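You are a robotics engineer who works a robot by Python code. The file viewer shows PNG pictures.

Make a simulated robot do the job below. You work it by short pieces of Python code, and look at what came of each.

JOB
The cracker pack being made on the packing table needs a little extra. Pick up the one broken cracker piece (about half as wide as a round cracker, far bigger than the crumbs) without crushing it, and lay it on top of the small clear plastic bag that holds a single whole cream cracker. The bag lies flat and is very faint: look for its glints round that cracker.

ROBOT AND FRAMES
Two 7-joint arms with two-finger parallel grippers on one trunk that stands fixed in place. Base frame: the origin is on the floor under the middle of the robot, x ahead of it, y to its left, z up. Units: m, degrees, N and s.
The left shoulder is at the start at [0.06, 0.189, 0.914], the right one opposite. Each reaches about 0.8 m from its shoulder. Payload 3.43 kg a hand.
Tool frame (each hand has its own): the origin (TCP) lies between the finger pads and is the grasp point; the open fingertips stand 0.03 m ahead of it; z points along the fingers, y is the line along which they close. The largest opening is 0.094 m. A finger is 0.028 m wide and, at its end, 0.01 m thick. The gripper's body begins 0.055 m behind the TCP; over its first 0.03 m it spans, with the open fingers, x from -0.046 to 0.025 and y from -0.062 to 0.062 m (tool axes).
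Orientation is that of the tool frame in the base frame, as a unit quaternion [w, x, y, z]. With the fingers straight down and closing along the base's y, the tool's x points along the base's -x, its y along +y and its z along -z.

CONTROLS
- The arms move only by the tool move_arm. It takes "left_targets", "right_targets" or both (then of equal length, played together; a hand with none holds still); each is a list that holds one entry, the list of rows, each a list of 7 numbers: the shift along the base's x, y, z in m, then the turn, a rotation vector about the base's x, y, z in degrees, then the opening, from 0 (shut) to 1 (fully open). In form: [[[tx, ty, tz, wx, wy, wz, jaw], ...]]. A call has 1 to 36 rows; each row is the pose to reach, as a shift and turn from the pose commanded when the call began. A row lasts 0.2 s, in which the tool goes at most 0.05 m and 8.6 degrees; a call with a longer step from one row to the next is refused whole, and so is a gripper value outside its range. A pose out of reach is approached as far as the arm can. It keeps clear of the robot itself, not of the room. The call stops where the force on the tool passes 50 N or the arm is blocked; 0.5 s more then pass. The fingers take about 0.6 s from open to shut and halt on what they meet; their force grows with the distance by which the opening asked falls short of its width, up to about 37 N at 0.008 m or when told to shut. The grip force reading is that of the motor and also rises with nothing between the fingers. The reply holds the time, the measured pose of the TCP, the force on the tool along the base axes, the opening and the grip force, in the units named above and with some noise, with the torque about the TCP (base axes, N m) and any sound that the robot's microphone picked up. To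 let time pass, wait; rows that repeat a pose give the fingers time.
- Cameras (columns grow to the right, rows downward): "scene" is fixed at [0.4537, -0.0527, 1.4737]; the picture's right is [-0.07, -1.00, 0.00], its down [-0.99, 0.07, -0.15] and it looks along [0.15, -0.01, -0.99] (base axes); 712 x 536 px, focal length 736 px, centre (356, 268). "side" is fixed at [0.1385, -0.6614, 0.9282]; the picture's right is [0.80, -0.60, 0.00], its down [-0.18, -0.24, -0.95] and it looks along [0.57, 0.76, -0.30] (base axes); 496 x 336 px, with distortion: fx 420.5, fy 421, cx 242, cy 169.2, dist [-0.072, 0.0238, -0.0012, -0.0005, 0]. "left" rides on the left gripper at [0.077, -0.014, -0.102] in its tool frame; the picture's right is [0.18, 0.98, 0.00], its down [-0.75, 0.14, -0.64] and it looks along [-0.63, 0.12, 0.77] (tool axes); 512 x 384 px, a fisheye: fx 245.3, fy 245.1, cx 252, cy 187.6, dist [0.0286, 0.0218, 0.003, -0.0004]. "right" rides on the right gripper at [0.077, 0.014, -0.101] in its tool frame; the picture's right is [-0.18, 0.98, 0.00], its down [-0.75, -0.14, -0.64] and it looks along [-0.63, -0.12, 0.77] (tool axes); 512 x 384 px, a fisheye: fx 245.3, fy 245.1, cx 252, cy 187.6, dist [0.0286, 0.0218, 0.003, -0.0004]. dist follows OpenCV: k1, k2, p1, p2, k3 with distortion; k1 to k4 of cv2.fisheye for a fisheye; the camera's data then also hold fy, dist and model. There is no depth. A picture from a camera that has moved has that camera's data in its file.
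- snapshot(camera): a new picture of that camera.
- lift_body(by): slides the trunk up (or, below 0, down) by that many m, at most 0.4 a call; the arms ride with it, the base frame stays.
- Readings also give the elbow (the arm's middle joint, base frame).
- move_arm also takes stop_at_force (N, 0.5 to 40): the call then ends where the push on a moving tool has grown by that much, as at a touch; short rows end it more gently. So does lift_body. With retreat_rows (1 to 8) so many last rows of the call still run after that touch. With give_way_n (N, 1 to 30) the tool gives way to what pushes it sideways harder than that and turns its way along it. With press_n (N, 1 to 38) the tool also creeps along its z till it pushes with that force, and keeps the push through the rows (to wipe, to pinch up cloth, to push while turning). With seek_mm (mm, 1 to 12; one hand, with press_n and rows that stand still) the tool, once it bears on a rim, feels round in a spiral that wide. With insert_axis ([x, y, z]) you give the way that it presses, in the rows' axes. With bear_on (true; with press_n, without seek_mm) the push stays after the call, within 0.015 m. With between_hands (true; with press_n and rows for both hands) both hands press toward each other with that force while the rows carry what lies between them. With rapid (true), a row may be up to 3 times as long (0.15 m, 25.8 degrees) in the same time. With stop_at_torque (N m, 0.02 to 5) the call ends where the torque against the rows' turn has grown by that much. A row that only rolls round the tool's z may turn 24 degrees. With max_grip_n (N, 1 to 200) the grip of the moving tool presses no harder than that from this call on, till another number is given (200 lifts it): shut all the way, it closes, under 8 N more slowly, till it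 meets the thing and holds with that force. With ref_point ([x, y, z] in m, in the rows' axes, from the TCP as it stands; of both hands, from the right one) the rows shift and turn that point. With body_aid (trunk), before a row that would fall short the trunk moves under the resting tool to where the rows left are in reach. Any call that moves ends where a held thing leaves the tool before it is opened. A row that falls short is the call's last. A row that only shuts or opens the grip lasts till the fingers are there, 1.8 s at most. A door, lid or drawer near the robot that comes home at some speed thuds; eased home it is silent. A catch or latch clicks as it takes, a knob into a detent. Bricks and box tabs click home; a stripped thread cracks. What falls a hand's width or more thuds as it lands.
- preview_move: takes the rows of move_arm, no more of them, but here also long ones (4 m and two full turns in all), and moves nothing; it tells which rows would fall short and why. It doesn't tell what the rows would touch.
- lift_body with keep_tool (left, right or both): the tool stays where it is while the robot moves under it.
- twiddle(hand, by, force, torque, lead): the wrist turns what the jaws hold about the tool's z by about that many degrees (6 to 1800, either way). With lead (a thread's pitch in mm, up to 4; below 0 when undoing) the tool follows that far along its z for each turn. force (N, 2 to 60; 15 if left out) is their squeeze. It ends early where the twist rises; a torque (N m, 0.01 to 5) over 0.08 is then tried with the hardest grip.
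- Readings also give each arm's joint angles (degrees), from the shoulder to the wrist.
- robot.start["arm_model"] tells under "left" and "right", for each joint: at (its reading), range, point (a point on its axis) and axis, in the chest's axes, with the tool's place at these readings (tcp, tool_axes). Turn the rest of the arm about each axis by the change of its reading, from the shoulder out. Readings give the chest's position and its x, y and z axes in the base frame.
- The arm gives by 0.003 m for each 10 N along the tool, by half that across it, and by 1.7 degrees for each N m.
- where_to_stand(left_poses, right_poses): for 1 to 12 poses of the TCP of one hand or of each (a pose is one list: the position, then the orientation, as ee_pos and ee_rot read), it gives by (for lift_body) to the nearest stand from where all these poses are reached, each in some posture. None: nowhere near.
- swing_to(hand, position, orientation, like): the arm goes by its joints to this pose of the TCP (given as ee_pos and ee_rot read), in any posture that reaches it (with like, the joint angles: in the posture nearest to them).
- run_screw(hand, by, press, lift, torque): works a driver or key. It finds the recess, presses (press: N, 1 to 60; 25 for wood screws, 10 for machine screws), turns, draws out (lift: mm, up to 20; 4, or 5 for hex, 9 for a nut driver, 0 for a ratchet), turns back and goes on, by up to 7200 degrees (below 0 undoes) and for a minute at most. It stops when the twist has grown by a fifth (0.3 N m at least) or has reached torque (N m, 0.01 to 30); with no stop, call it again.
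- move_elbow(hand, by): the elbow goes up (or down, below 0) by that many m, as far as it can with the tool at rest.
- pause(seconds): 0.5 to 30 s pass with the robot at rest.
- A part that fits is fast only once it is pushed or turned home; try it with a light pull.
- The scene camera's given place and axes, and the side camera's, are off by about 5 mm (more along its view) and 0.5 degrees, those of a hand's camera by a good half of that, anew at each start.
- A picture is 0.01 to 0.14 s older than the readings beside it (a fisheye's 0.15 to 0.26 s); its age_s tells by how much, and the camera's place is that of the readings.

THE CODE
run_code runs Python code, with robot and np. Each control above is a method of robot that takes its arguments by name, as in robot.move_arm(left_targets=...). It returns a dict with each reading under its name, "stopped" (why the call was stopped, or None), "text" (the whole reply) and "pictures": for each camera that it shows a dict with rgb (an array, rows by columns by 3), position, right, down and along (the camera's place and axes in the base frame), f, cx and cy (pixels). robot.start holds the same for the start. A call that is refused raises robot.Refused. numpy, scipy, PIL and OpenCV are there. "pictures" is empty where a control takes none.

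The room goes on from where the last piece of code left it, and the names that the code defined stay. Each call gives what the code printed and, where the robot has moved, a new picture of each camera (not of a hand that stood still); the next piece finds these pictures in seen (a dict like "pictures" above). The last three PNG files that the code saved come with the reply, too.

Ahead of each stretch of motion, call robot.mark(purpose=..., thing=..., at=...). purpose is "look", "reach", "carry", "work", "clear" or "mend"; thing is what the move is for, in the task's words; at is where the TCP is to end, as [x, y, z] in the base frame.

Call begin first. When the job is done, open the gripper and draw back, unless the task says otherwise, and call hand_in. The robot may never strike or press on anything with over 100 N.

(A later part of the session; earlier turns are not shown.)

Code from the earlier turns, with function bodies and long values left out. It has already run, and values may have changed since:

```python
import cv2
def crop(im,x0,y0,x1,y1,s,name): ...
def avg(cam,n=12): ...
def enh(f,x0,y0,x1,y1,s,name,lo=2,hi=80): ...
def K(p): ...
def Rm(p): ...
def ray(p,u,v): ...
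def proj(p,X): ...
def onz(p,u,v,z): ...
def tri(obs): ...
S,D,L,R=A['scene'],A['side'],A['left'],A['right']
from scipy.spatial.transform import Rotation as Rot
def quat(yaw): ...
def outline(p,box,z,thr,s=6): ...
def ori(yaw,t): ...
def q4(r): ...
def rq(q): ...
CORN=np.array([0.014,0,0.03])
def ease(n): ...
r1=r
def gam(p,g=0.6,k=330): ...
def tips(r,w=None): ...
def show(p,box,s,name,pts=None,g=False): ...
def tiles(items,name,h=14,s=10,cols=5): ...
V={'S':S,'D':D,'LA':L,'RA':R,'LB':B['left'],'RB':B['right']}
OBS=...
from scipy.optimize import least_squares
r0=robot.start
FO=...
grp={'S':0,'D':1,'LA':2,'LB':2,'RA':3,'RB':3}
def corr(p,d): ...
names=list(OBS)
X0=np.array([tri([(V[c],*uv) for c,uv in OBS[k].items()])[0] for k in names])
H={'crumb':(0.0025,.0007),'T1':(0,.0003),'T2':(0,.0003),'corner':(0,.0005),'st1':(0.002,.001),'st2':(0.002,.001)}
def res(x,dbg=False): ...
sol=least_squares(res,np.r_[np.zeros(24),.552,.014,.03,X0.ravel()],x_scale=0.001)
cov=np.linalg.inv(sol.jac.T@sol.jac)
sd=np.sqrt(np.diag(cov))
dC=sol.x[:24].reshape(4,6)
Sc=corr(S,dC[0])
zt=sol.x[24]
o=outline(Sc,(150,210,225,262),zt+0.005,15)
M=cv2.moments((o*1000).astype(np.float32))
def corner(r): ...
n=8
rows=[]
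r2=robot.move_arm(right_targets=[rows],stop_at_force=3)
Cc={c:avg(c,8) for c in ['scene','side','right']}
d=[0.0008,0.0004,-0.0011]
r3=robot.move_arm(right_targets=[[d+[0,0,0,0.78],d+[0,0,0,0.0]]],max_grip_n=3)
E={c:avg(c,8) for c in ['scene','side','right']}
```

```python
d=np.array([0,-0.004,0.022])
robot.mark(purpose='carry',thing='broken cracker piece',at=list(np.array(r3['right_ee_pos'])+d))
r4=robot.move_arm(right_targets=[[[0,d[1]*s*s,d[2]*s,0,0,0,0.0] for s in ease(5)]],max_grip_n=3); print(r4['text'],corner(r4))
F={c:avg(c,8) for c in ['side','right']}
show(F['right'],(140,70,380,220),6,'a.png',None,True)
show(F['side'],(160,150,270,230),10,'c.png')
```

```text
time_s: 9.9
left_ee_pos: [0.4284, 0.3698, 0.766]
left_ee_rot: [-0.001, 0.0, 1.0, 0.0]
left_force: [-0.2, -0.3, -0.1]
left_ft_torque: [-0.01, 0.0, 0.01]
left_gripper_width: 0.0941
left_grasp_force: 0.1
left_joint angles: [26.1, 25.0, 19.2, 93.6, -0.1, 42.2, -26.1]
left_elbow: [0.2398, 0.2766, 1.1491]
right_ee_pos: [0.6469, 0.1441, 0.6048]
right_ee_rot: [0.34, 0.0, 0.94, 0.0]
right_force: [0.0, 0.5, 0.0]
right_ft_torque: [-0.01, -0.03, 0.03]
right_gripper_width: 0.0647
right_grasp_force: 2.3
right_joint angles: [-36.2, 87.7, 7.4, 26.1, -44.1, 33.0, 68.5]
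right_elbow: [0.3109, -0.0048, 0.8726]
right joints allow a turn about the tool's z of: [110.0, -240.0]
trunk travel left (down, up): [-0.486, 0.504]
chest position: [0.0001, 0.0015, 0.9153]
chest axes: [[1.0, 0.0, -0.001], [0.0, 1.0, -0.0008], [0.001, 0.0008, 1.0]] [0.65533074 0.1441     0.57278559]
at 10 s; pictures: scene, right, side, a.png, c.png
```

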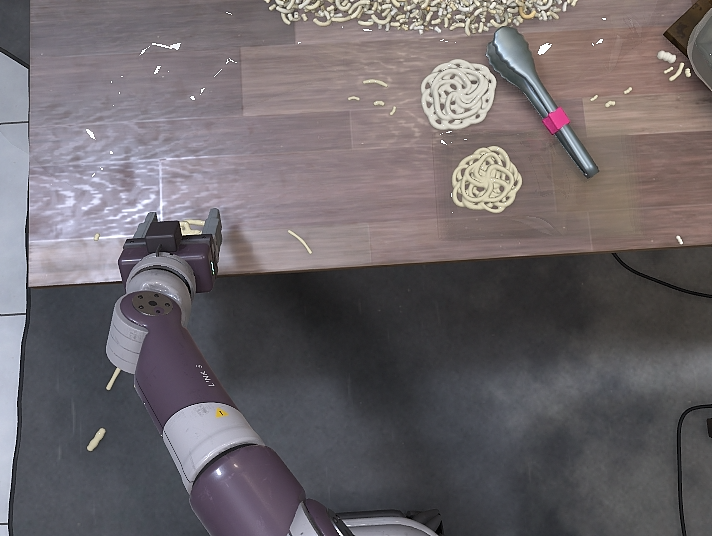

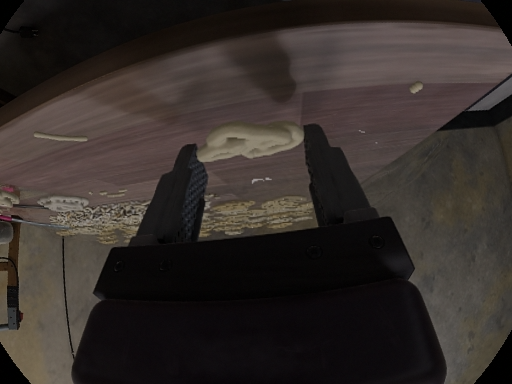

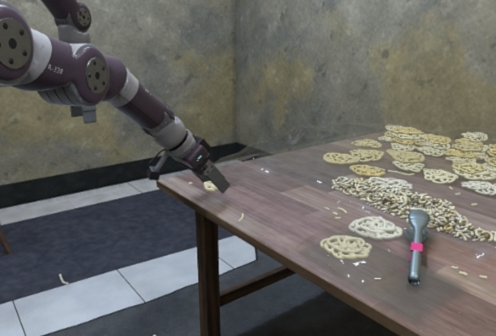

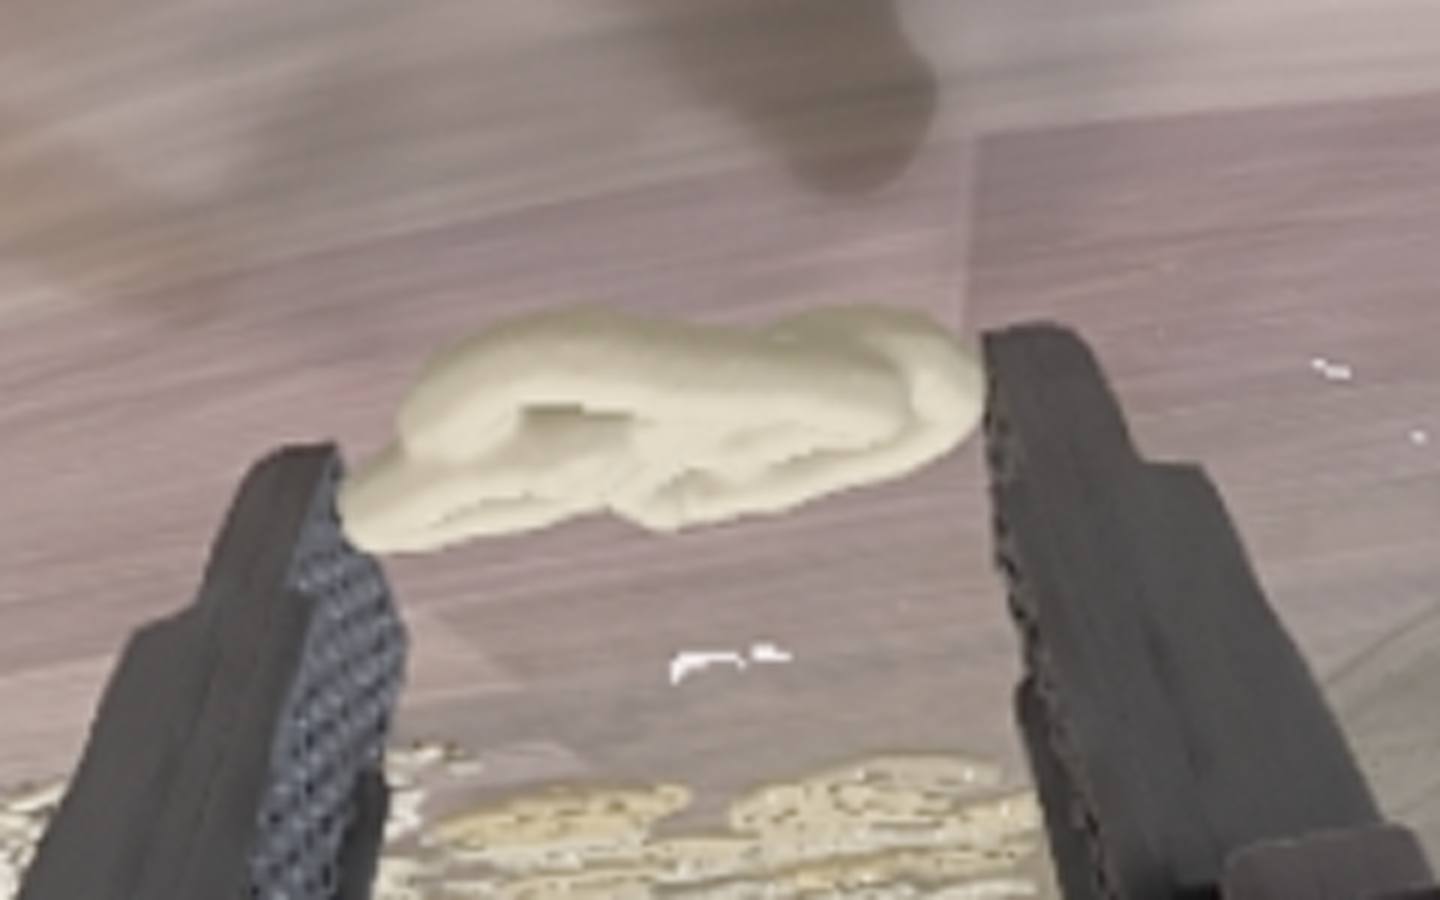

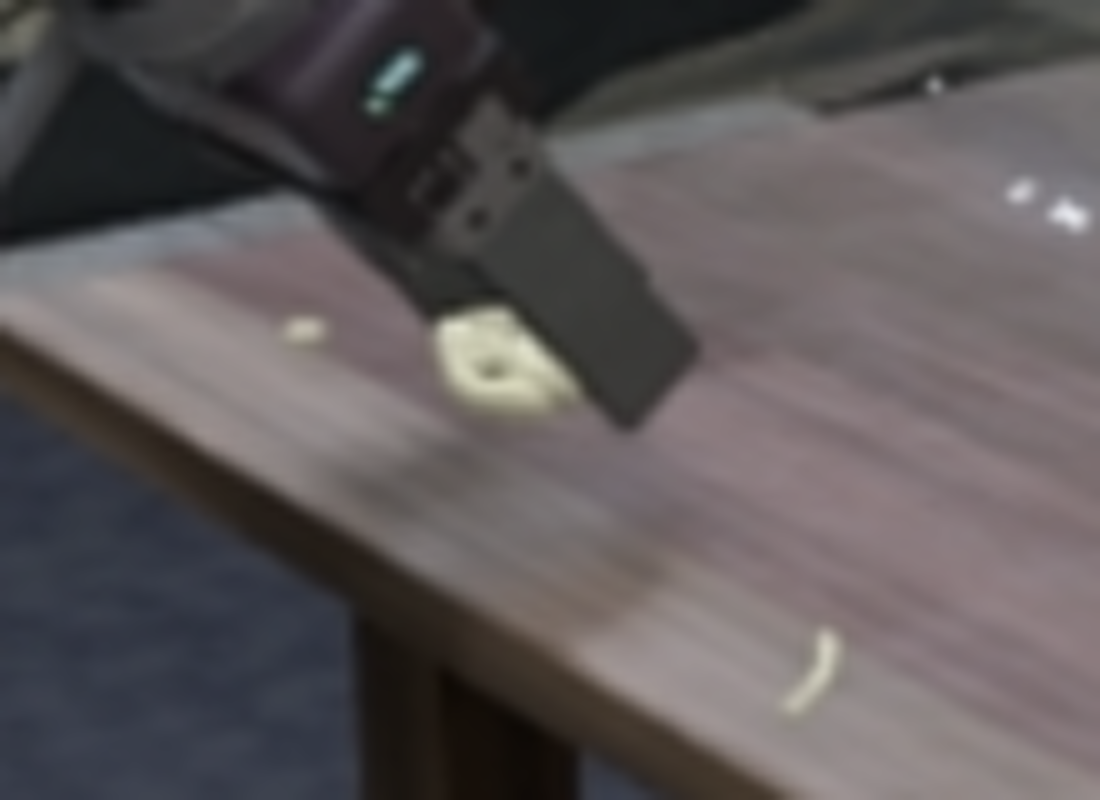

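```python
d=np.array([0.700,-0.236,0.600])-corner(r4)
n=18; rows=[]
for u in np.arange(1,n+1)/n:
    s=u*u*(3-2*u); z=d[2]*(1-(1-u)**3)+0.015*np.sin(np.pi*u)
    rows.append([d[0]*s,d[1]*s,z,0,0,0,0.0])
pv=robot.preview_move(right_targets=[rows])['text']; print(pv)
if 'every row' in pv:
    robot.mark(purpose='carry',thing='broken cracker piece',at=list(np.array(r4['right_ee_pos'])+d))
    r5=robot.move_arm(right_targets=[rows],max_grip_n=3); print(r5['text'],corner(r5))
    G={c:avg(c,14) for c in ['scene','side','right']}
    show(G['right'],(70,20,430,220),4,'a.png',None,True)
    show(G['scene'],(400,90,660,280),5,'b.png')
    show(G['side'],(290,180,450,300),7,'c.png')
```

```text
every row is in reach
time_s: 13.7
left_ee_pos: [0.4284, 0.3693, 0.7662]
left_ee_rot: [-0.001, 0.0, 1.0, 0.0]
left_force: [-0.3, 0.4, 0.8]
left_ft_torque: [0.01, 0.0, 0.0]
left_gripper_width: 0.0941
left_grasp_force: 0.1
left_joint angles: [26.1, 25.0, 19.3, 93.6, 0.0, 42.2, -26.1]
left_elbow: [0.2398, 0.2766, 1.1491]
right_ee_pos: [0.6902, -0.237, 0.6325]
right_ee_rot: [0.34, 0.0, 0.941, 0.0]
right_force: [0.0, -0.1, -0.1]
right_ft_torque: [0.02, -0.03, 0.0]
right_gripper_width: 0.0647
right_grasp_force: 2.4
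right_joint angles: [5.5, 66.1, 10.7, 65.1, -66.0, -3.8, 61.7]
right_elbow: [0.3671, -0.2227, 0.9806]
right joints allow a turn about the tool's z of: [130.0, -330.0]
trunk travel left (down, up): [-0.486, 0.504]
chest position: [0.0016, 0.0011, 0.9165]
chest axes: [[1.0, 0.0, -0.0012], [0.0, 1.0, -0.0001], [0.0012, 0.0001, 1.0]] [ 0.69860898 -0.237       0.60047986]
at 14 s; pictures: scene, right, side, a.png, b.png, c.png
```

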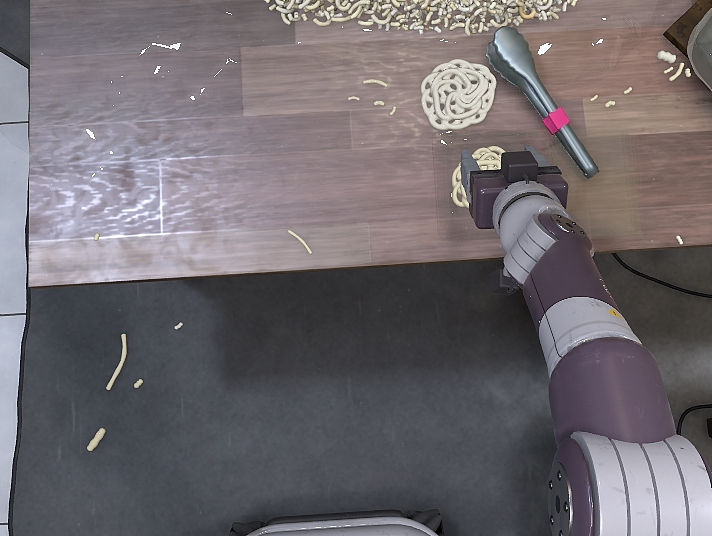

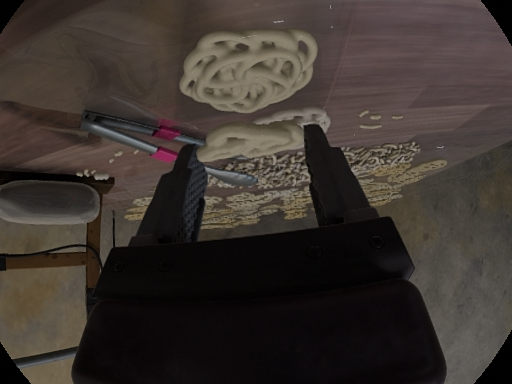

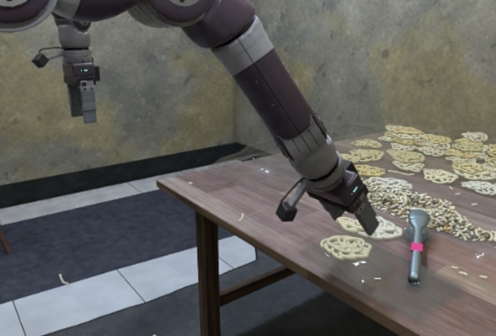

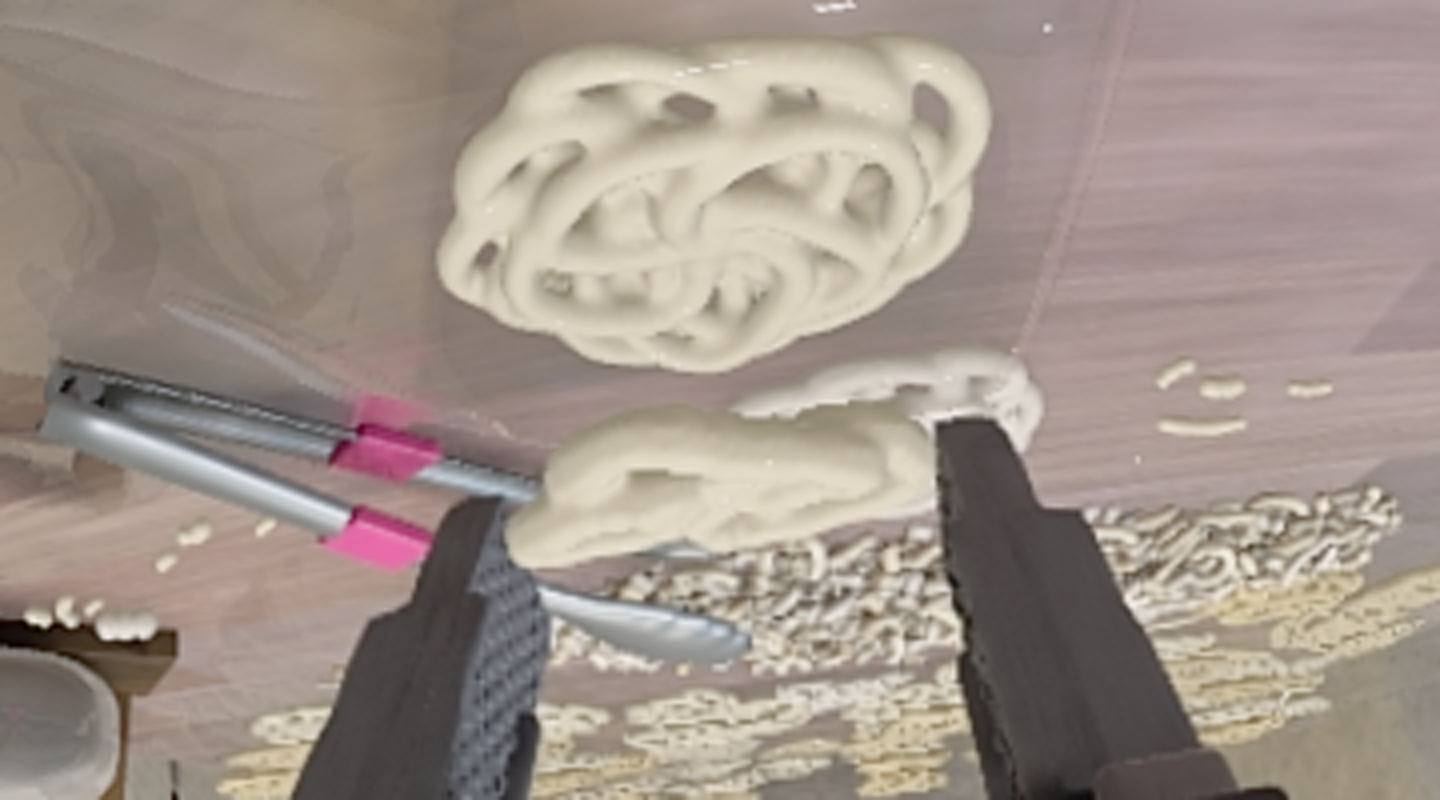

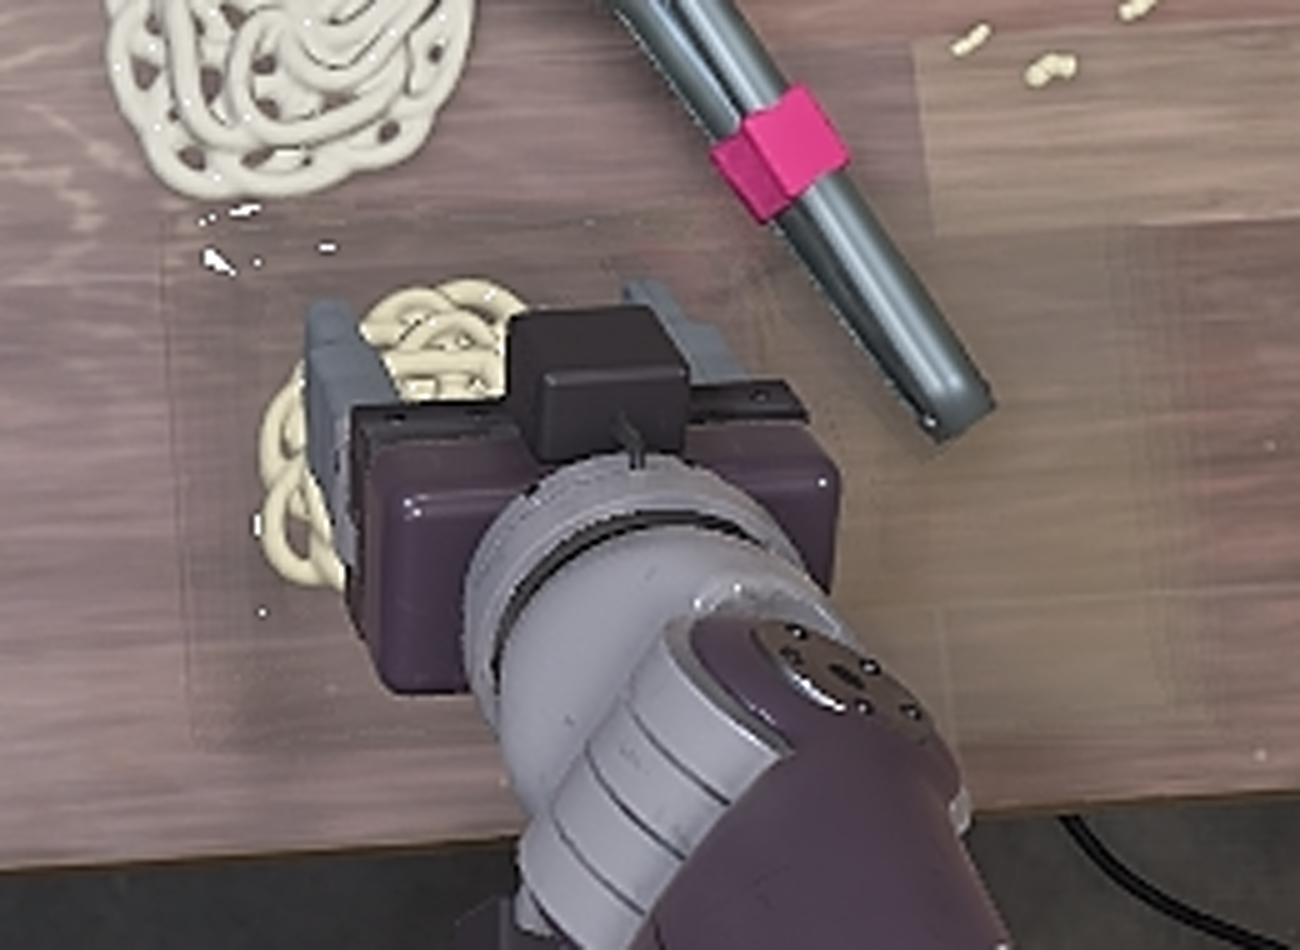

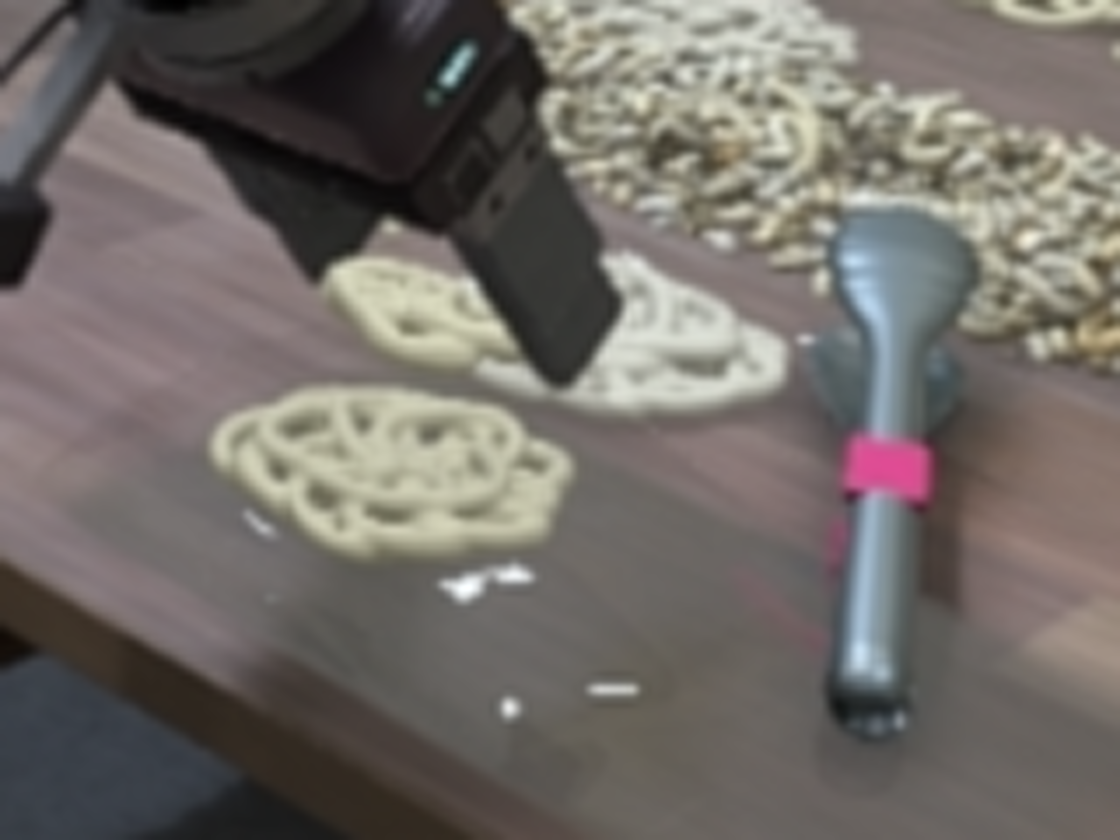

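```python
Gr=corr(G['right'],dC[3]); Dc=corr(D,dC[1]); Rc=corr(R,dC[3])
print('swirl',tri([(Gr,245.75,80.75),(Sc,487,179.5)]),tri([(Gr,245.75,80.75),(Rc,297,197.5)]))
for z in [0.560,0.565,0.570]:
    print(z,'far top ring, hand',onz(Gr,710/4+69.5,372/4+19.5,z).round(4),' scene',onz(Sc,440/4+379.5,538/4+19.5,z).round(4))
    print(z,'near top ring, hand',onz(Gr,790/4+69.5,150/4+19.5,z).round(4),' scene',onz(Sc,390/4+379.5,712/4+19.5,z).round(4))
o=outline(Sc,(440,140,535,222),0.558,18); print(o.min(0),o.max(0),(o.min(0)+o.max(0))/2)
for uv in [(433,134),(438,238),(646,237),(640,135),(585,180),(565,235),(443,142)]: print(uv,onz(Sc,*uv,0.553).round(3))
enh(G['right']['f32'],0,0,400,140,3,'a.png',2,80)
```

```text
swirl (array([ 0.7   , -0.2334,  0.5633]), [0.0021, 0.0021]) (array([ 0.6894, -0.2345,  0.5715]), [0.0001, 0.0001])
0.56 far top ring, hand [ 0.7504 -0.2423  0.56  ]  scene [ 0.7337 -0.238   0.56  ]
0.56 near top ring, hand [ 0.6848 -0.2197  0.56  ]  scene [ 0.6781 -0.2174  0.56  ]
0.565 far top ring, hand [ 0.7412 -0.2414  0.565 ]  scene [ 0.7322 -0.237   0.565 ]
0.565 near top ring, hand [ 0.6789 -0.2199  0.565 ]  scene [ 0.6769 -0.2165  0.565 ]
0.57 far top ring, hand [ 0.7319 -0.2404  0.57  ]  scene [ 0.7306 -0.2359  0.57  ]
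0.57 near top ring, hand [ 0.673  -0.2201  0.57  ]  scene [ 0.6757 -0.2156  0.57  ]
[ 0.65840913 -0.27538083] [ 0.74465517 -0.18673992] [ 0.70153215 -0.23106037]
(433, 134) [ 0.767 -0.169  0.553]
(438, 238) [ 0.631 -0.165  0.553]
(646, 237) [ 0.617 -0.426  0.553]
(640, 135) [ 0.75  -0.434  0.553]
(585, 180) [ 0.695 -0.358  0.553]
(565, 235) [ 0.625 -0.325  0.553]
(443, 142) [ 0.755 -0.181  0.553]
at 14 s; pictures: a.png
```

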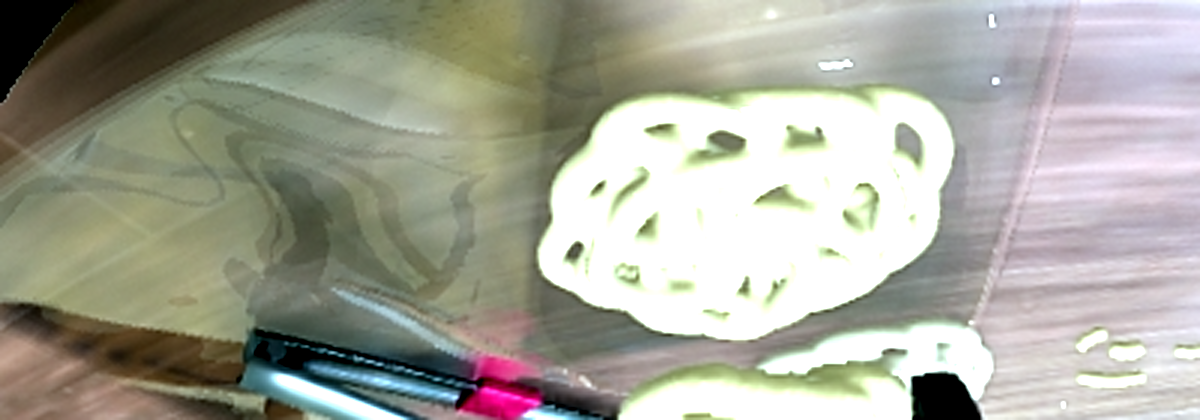

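```python
c=corner(r5); dx,dy=0.7045-c[0],-0.2362-c[1]
zs=[0.597,0.5925,0.588,0.584,0.581,0.579]+list(np.arange(0.578,0.5645,-0.0008))
rows=[[dx*min(1,(i+1)/5),dy*min(1,(i+1)/5),z-c[2],0,0,0,0.0] for i,z in enumerate(zs)]
robot.mark(purpose='carry',thing='broken cracker piece',at=list(np.array(r5['right_ee_pos'])+[dx,dy,0.571-c[2]]))
r6=robot.move_arm(right_targets=[rows],max_grip_n=3,stop_at_force=1.5); print(r6['stopped'],r6['text'],corner(r6))
Hh={c:avg(c,10) for c in ['side','right']}
show(Hh['right'],(130,50,390,220),5,'a.png',None,True)
show(Hh['side'],(290,190,410,290),9,'c.png')
```

```text
stopped in row 15 (right hand): the force on the tool changed by as much as was asked; the commanded pose now lies on the row's line, as far along as the tool got time_s: 17.1
left_ee_pos: [0.4283, 0.3693, 0.7662]
left_ee_rot: [-0.001, 0.0, 1.0, 0.0]
left_force: [0.0, -0.3, 0.5]
left_ft_torque: [-0.04, 0.0, 0.0]
left_gripper_width: 0.0941
left_grasp_force: 0.1
left_joint angles: [26.1, 25.0, 19.3, 93.6, -0.1, 42.2, -26.1]
left_elbow: [0.2398, 0.2766, 1.1491]
right_ee_pos: [0.6978, -0.2368, 0.6049]
right_ee_rot: [0.34, 0.0, 0.94, 0.0]
right_force: [0.0, -0.8, 0.9]
right_ft_torque: [0.04, 0.0, -0.01]
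right_gripper_width: 0.0647
right_grasp_force: 2.5
right_joint angles: [5.4, 72.2, 9.0, 60.6, -65.7, -3.7, 61.6]
right_elbow: [0.3754, -0.2159, 0.9526]
right joints allow a turn about the tool's z of: [130.0, -330.0]
trunk travel left (down, up): [-0.486, 0.504]
chest position: [0.0015, 0.0012, 0.9165]
chest axes: [[1.0, 0.0, -0.001], [0.0, 1.0, -0.0002], [0.001, 0.0002, 1.0]]
stopped in row 15 (right hand): the force on the tool changed by as much as was asked; the commanded pose now lies on the row's line, as far along as the tool got [ 0.70623074 -0.2368      0.57288559]
at 17 s; pictures: scene, right, side, a.png, c.png
```

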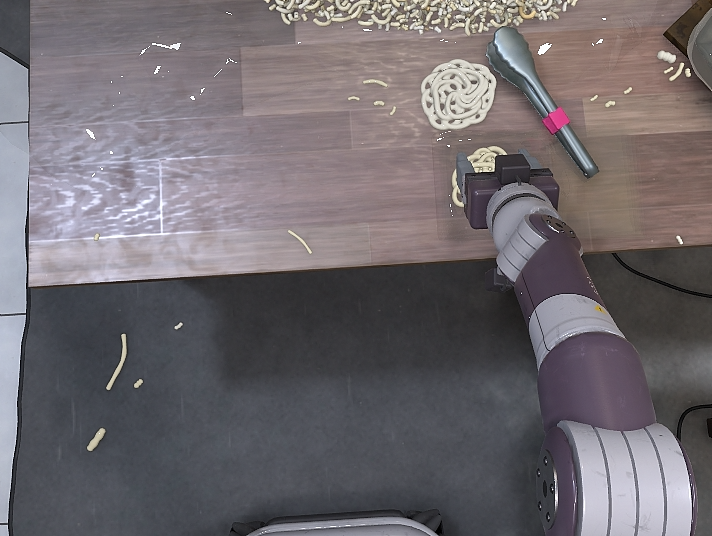

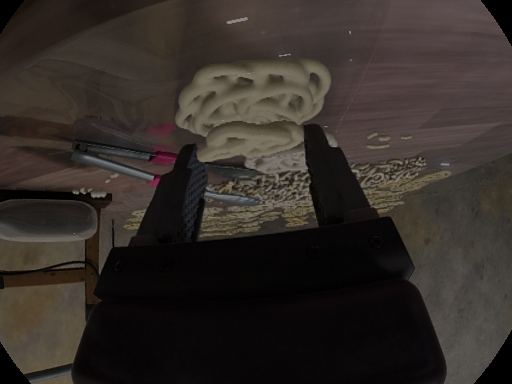

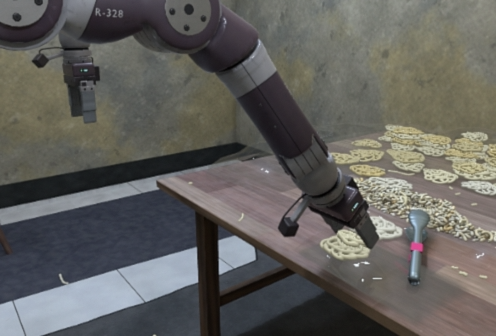

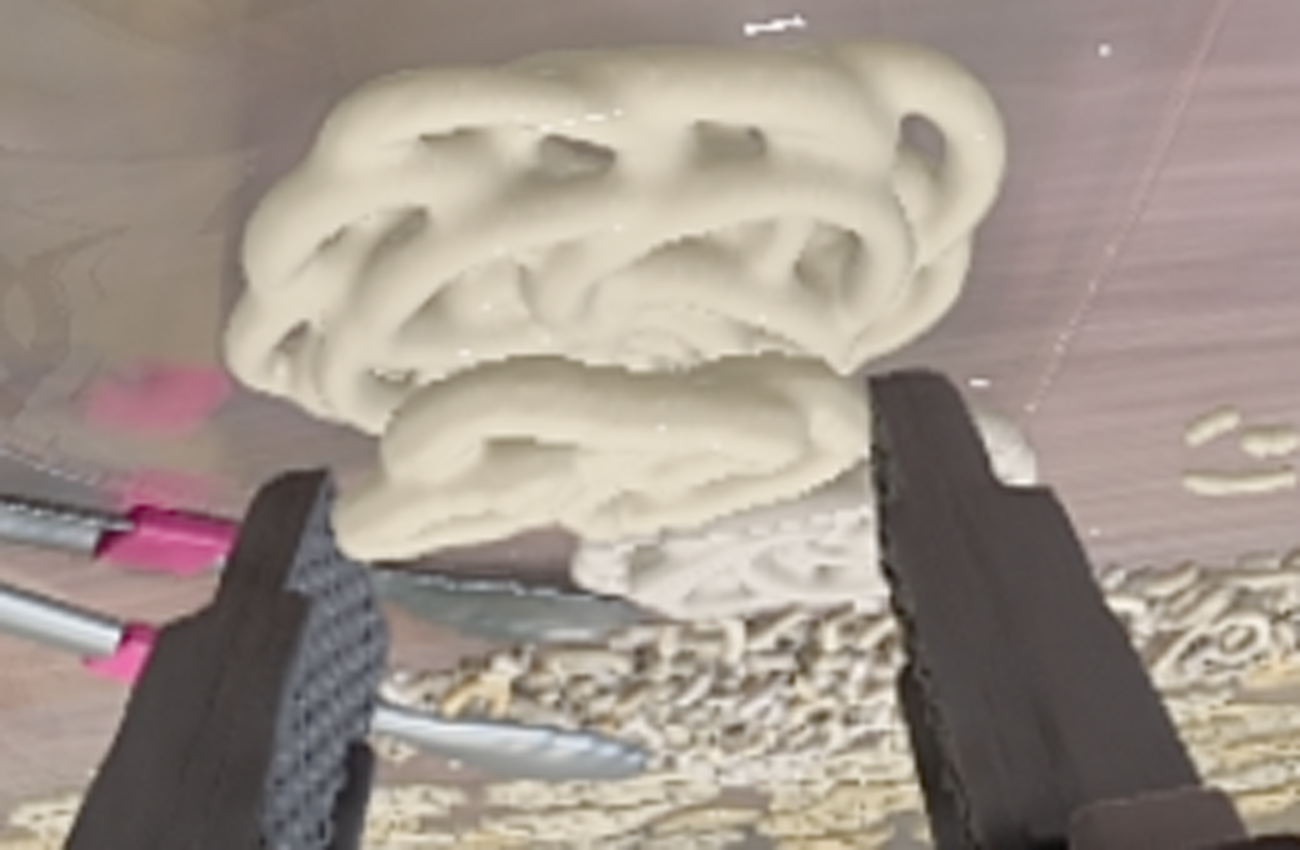

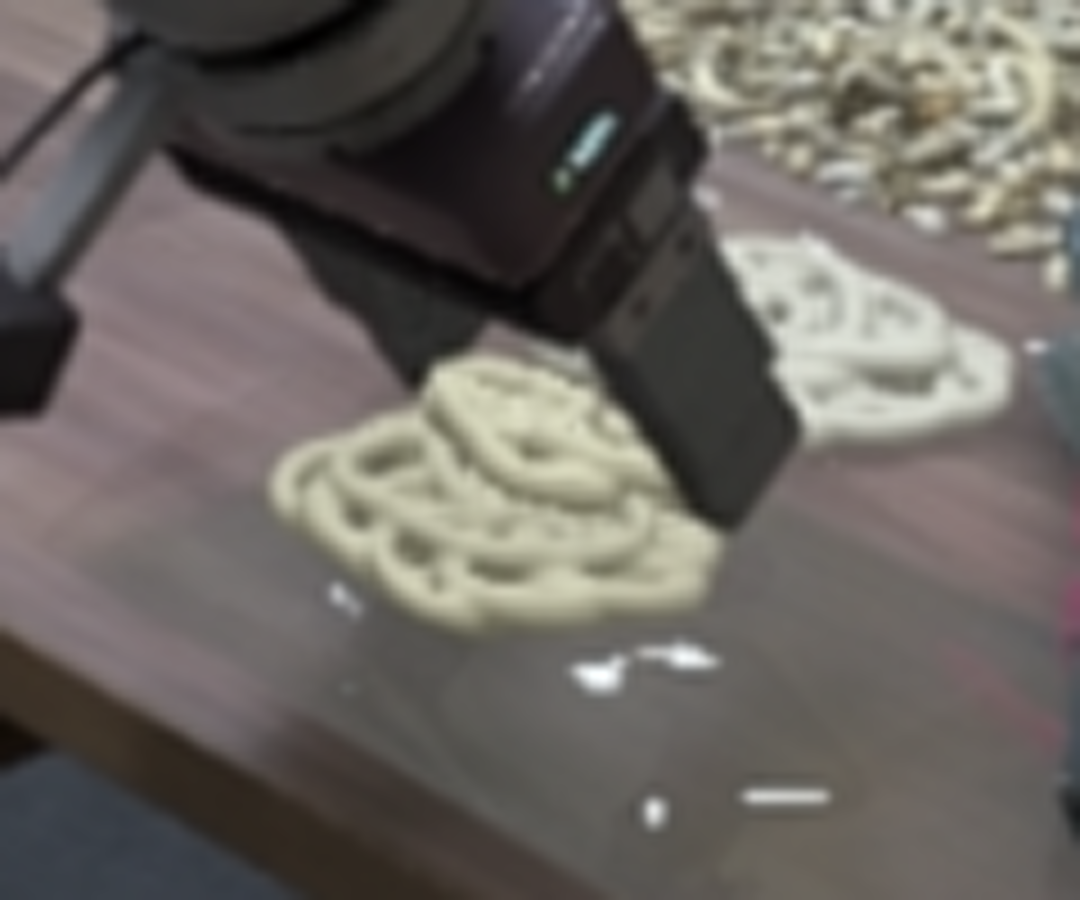

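```python
d=np.array([-0.10,0,0.10])
rows=[[0,0,0,0,0,0,0.76],[0,0,0.001,0,0,0,0.88]]
n=8
for u in np.arange(1,n+1)/n:
    s=u*u*(3-2*u); rows.append([d[0]*s**1.6,0,0.001+(d[2]-0.001)*s,0,0,0,1.0])
pv=robot.preview_move(right_targets=[rows])['text']; print(pv)
if 'every row' in pv:
    robot.mark(purpose='clear',thing='broken cracker piece',at=list(np.array(r6['right_ee_pos'])+d))
    r7=robot.move_arm(right_targets=[rows]); print(r7['stopped'],r7['text'])
    J={c:avg(c,10) for c in ['scene','side','right']}
    show(J['scene'],(400,40,660,260),5,'a.png')
    show(J['side'],(290,190,450,300),7,'b.png')
    show(J['right'],(160,20,360,160),6,'c.png',None,True)
```

```text
every row is in reach
None time_s: 20.5
left_ee_pos: [0.4283, 0.3693, 0.7663]
left_ee_rot: [-0.001, 0.0, 1.0, 0.0]
left_force: [-0.1, 0.5, -0.5]
left_ft_torque: [0.03, -0.03, 0.0]
left_gripper_width: 0.0941
left_grasp_force: 0.0
left_joint angles: [26.1, 25.0, 19.3, 93.6, -0.1, 42.2, -26.1]
left_elbow: [0.2398, 0.2766, 1.1491]
right_ee_pos: [0.5959, -0.2361, 0.7063]
right_ee_rot: [0.341, 0.0, 0.94, -0.001]
right_force: [0.0, 0.0, 0.0]
right_ft_torque: [-0.01, -0.04, 0.0]
right_gripper_width: 0.0935
right_grasp_force: 0.0
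right_joint angles: [6.7, 20.7, 58.6, 64.2, -51.6, -5.4, 46.3]
right_elbow: [0.2766, -0.2127, 1.0573]
right joints allow a turn about the tool's z of: [160.0, -330.0]
trunk travel left (down, up): [-0.486, 0.504]
chest position: [0.0013, 0.0012, 0.9165]
chest axes: [[1.0, 0.0, -0.0009], [0.0, 1.0, -0.0002], [0.0009, 0.0002, 1.0]]
at 20 s; pictures: scene, right, side, a.png, b.png, c.png
```

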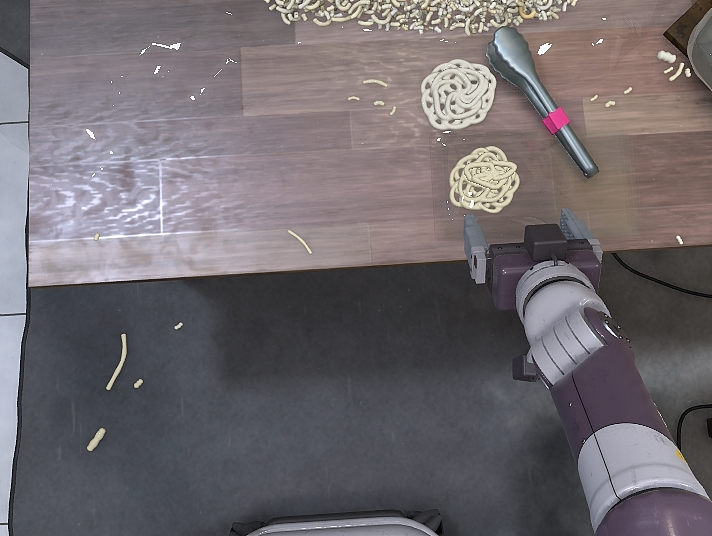

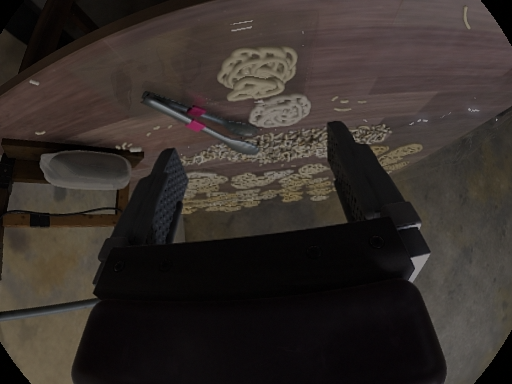

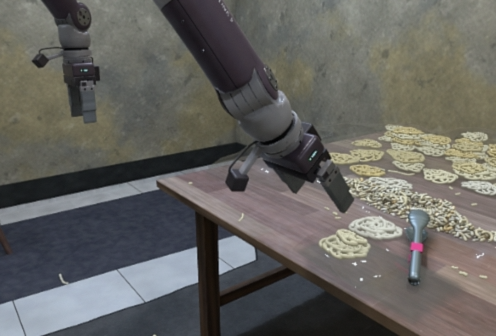

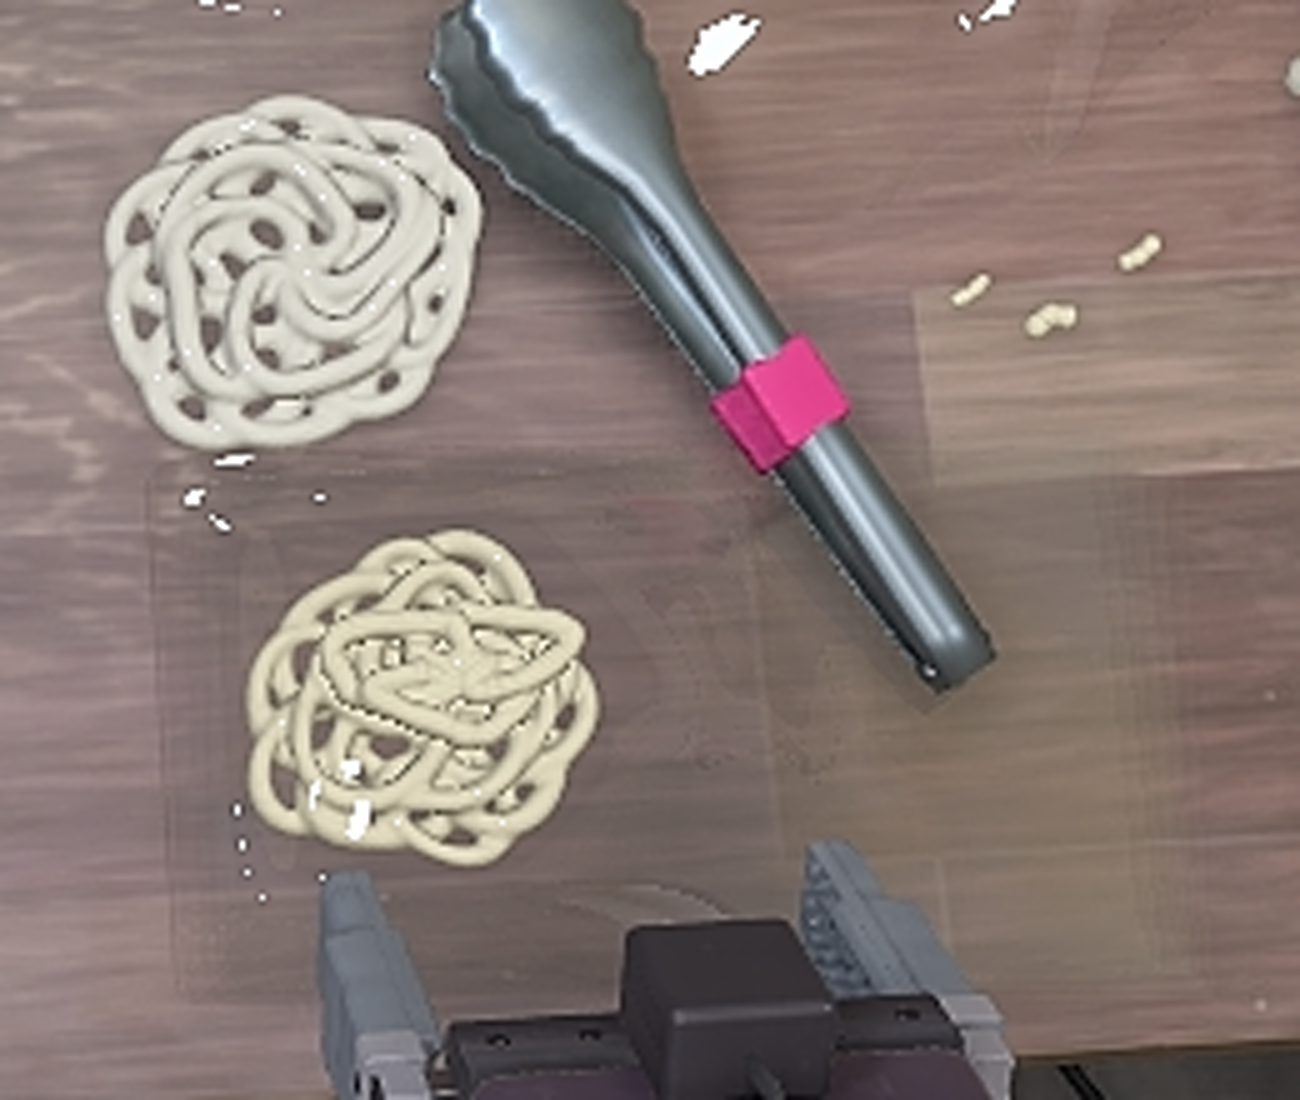

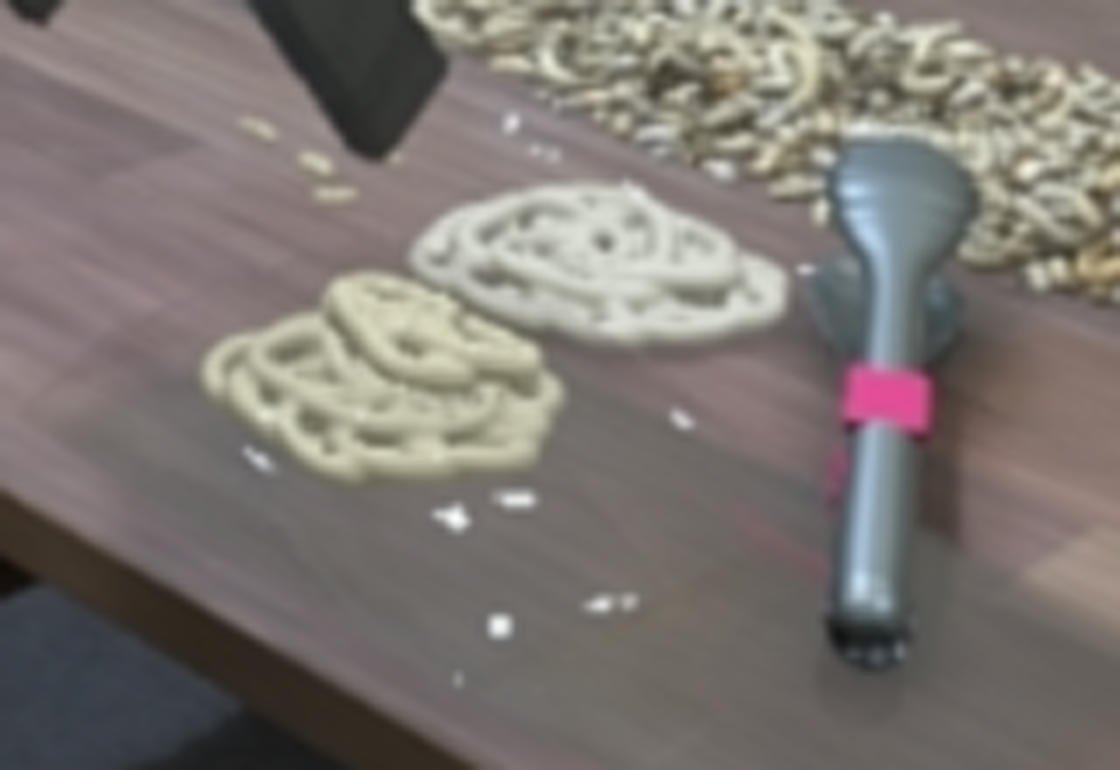

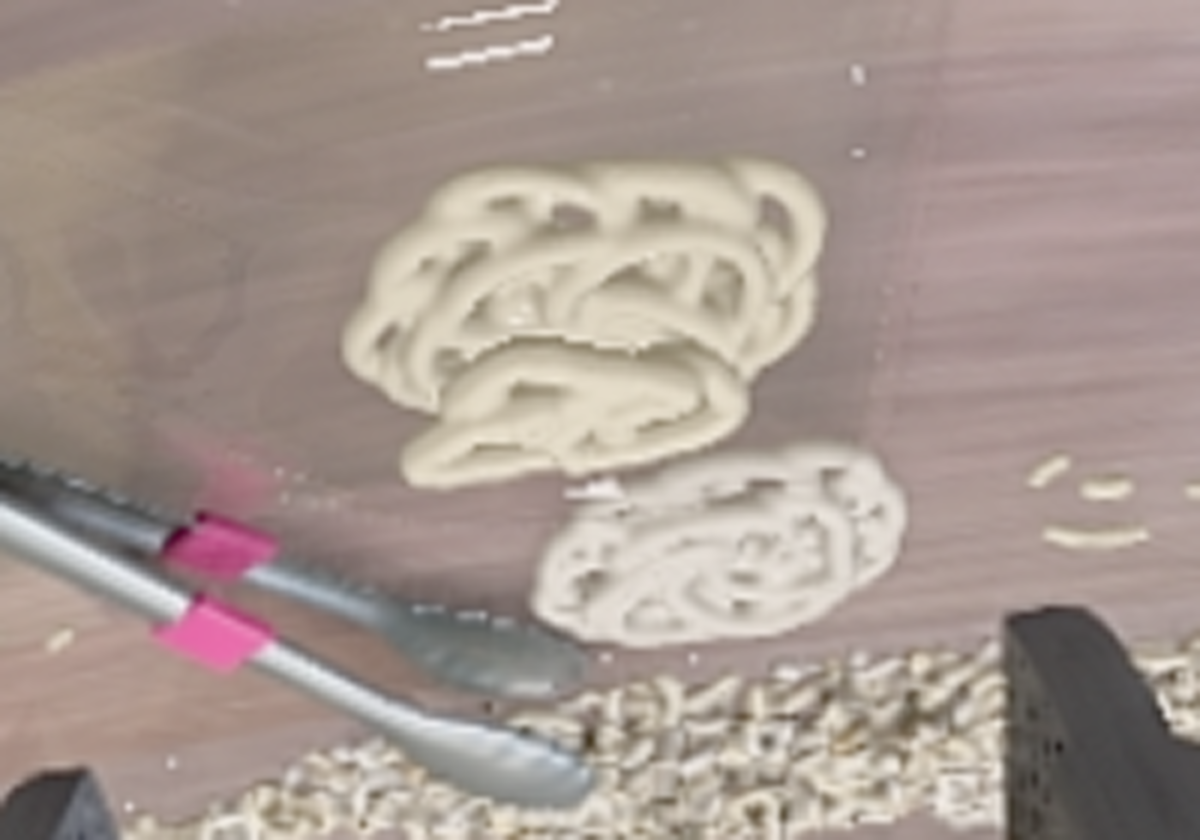

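```python
robot.pause(seconds=2)
J2=avg('scene',8)
a=J['scene']['f32'][140:215,445:525]; b=J2['f32'][140:215,445:525]
print(np.abs(a-b).mean(), cv2.phaseCorrelate(a.mean(2),b.mean(2)))
show(J2,(430,125,550,230),8,'a.png')
```

```text
0.2984888888888891 ((-0.00041339095886883115, 0.49897168710437967), 0.9998944030221184)
at 22 s; pictures: scene, side, a.png
```

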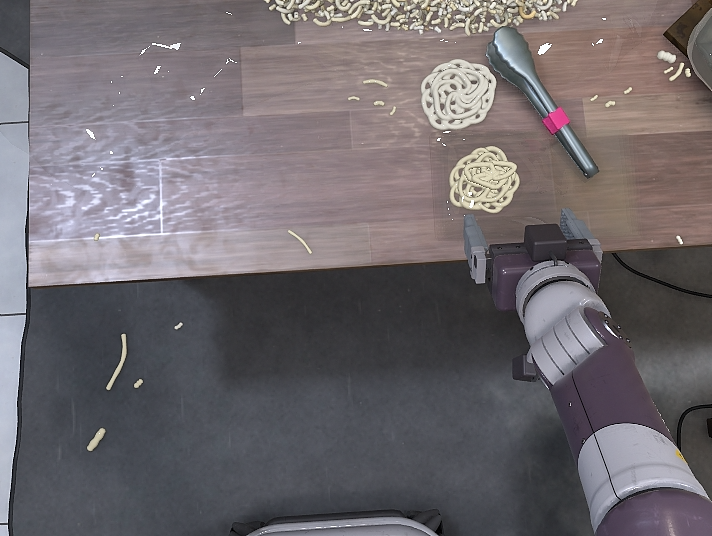

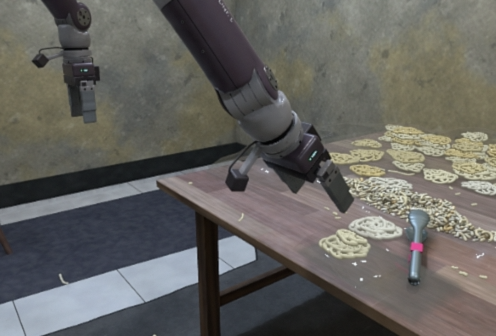

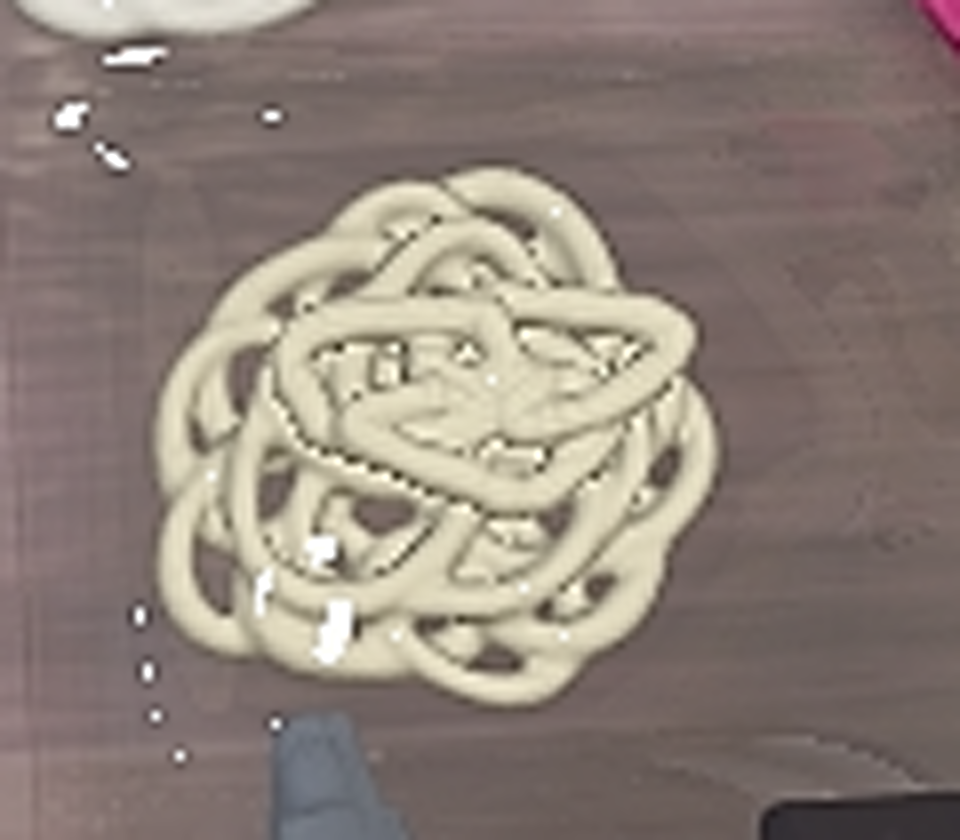

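Request:
hand_in()

```text
Handed in.
```

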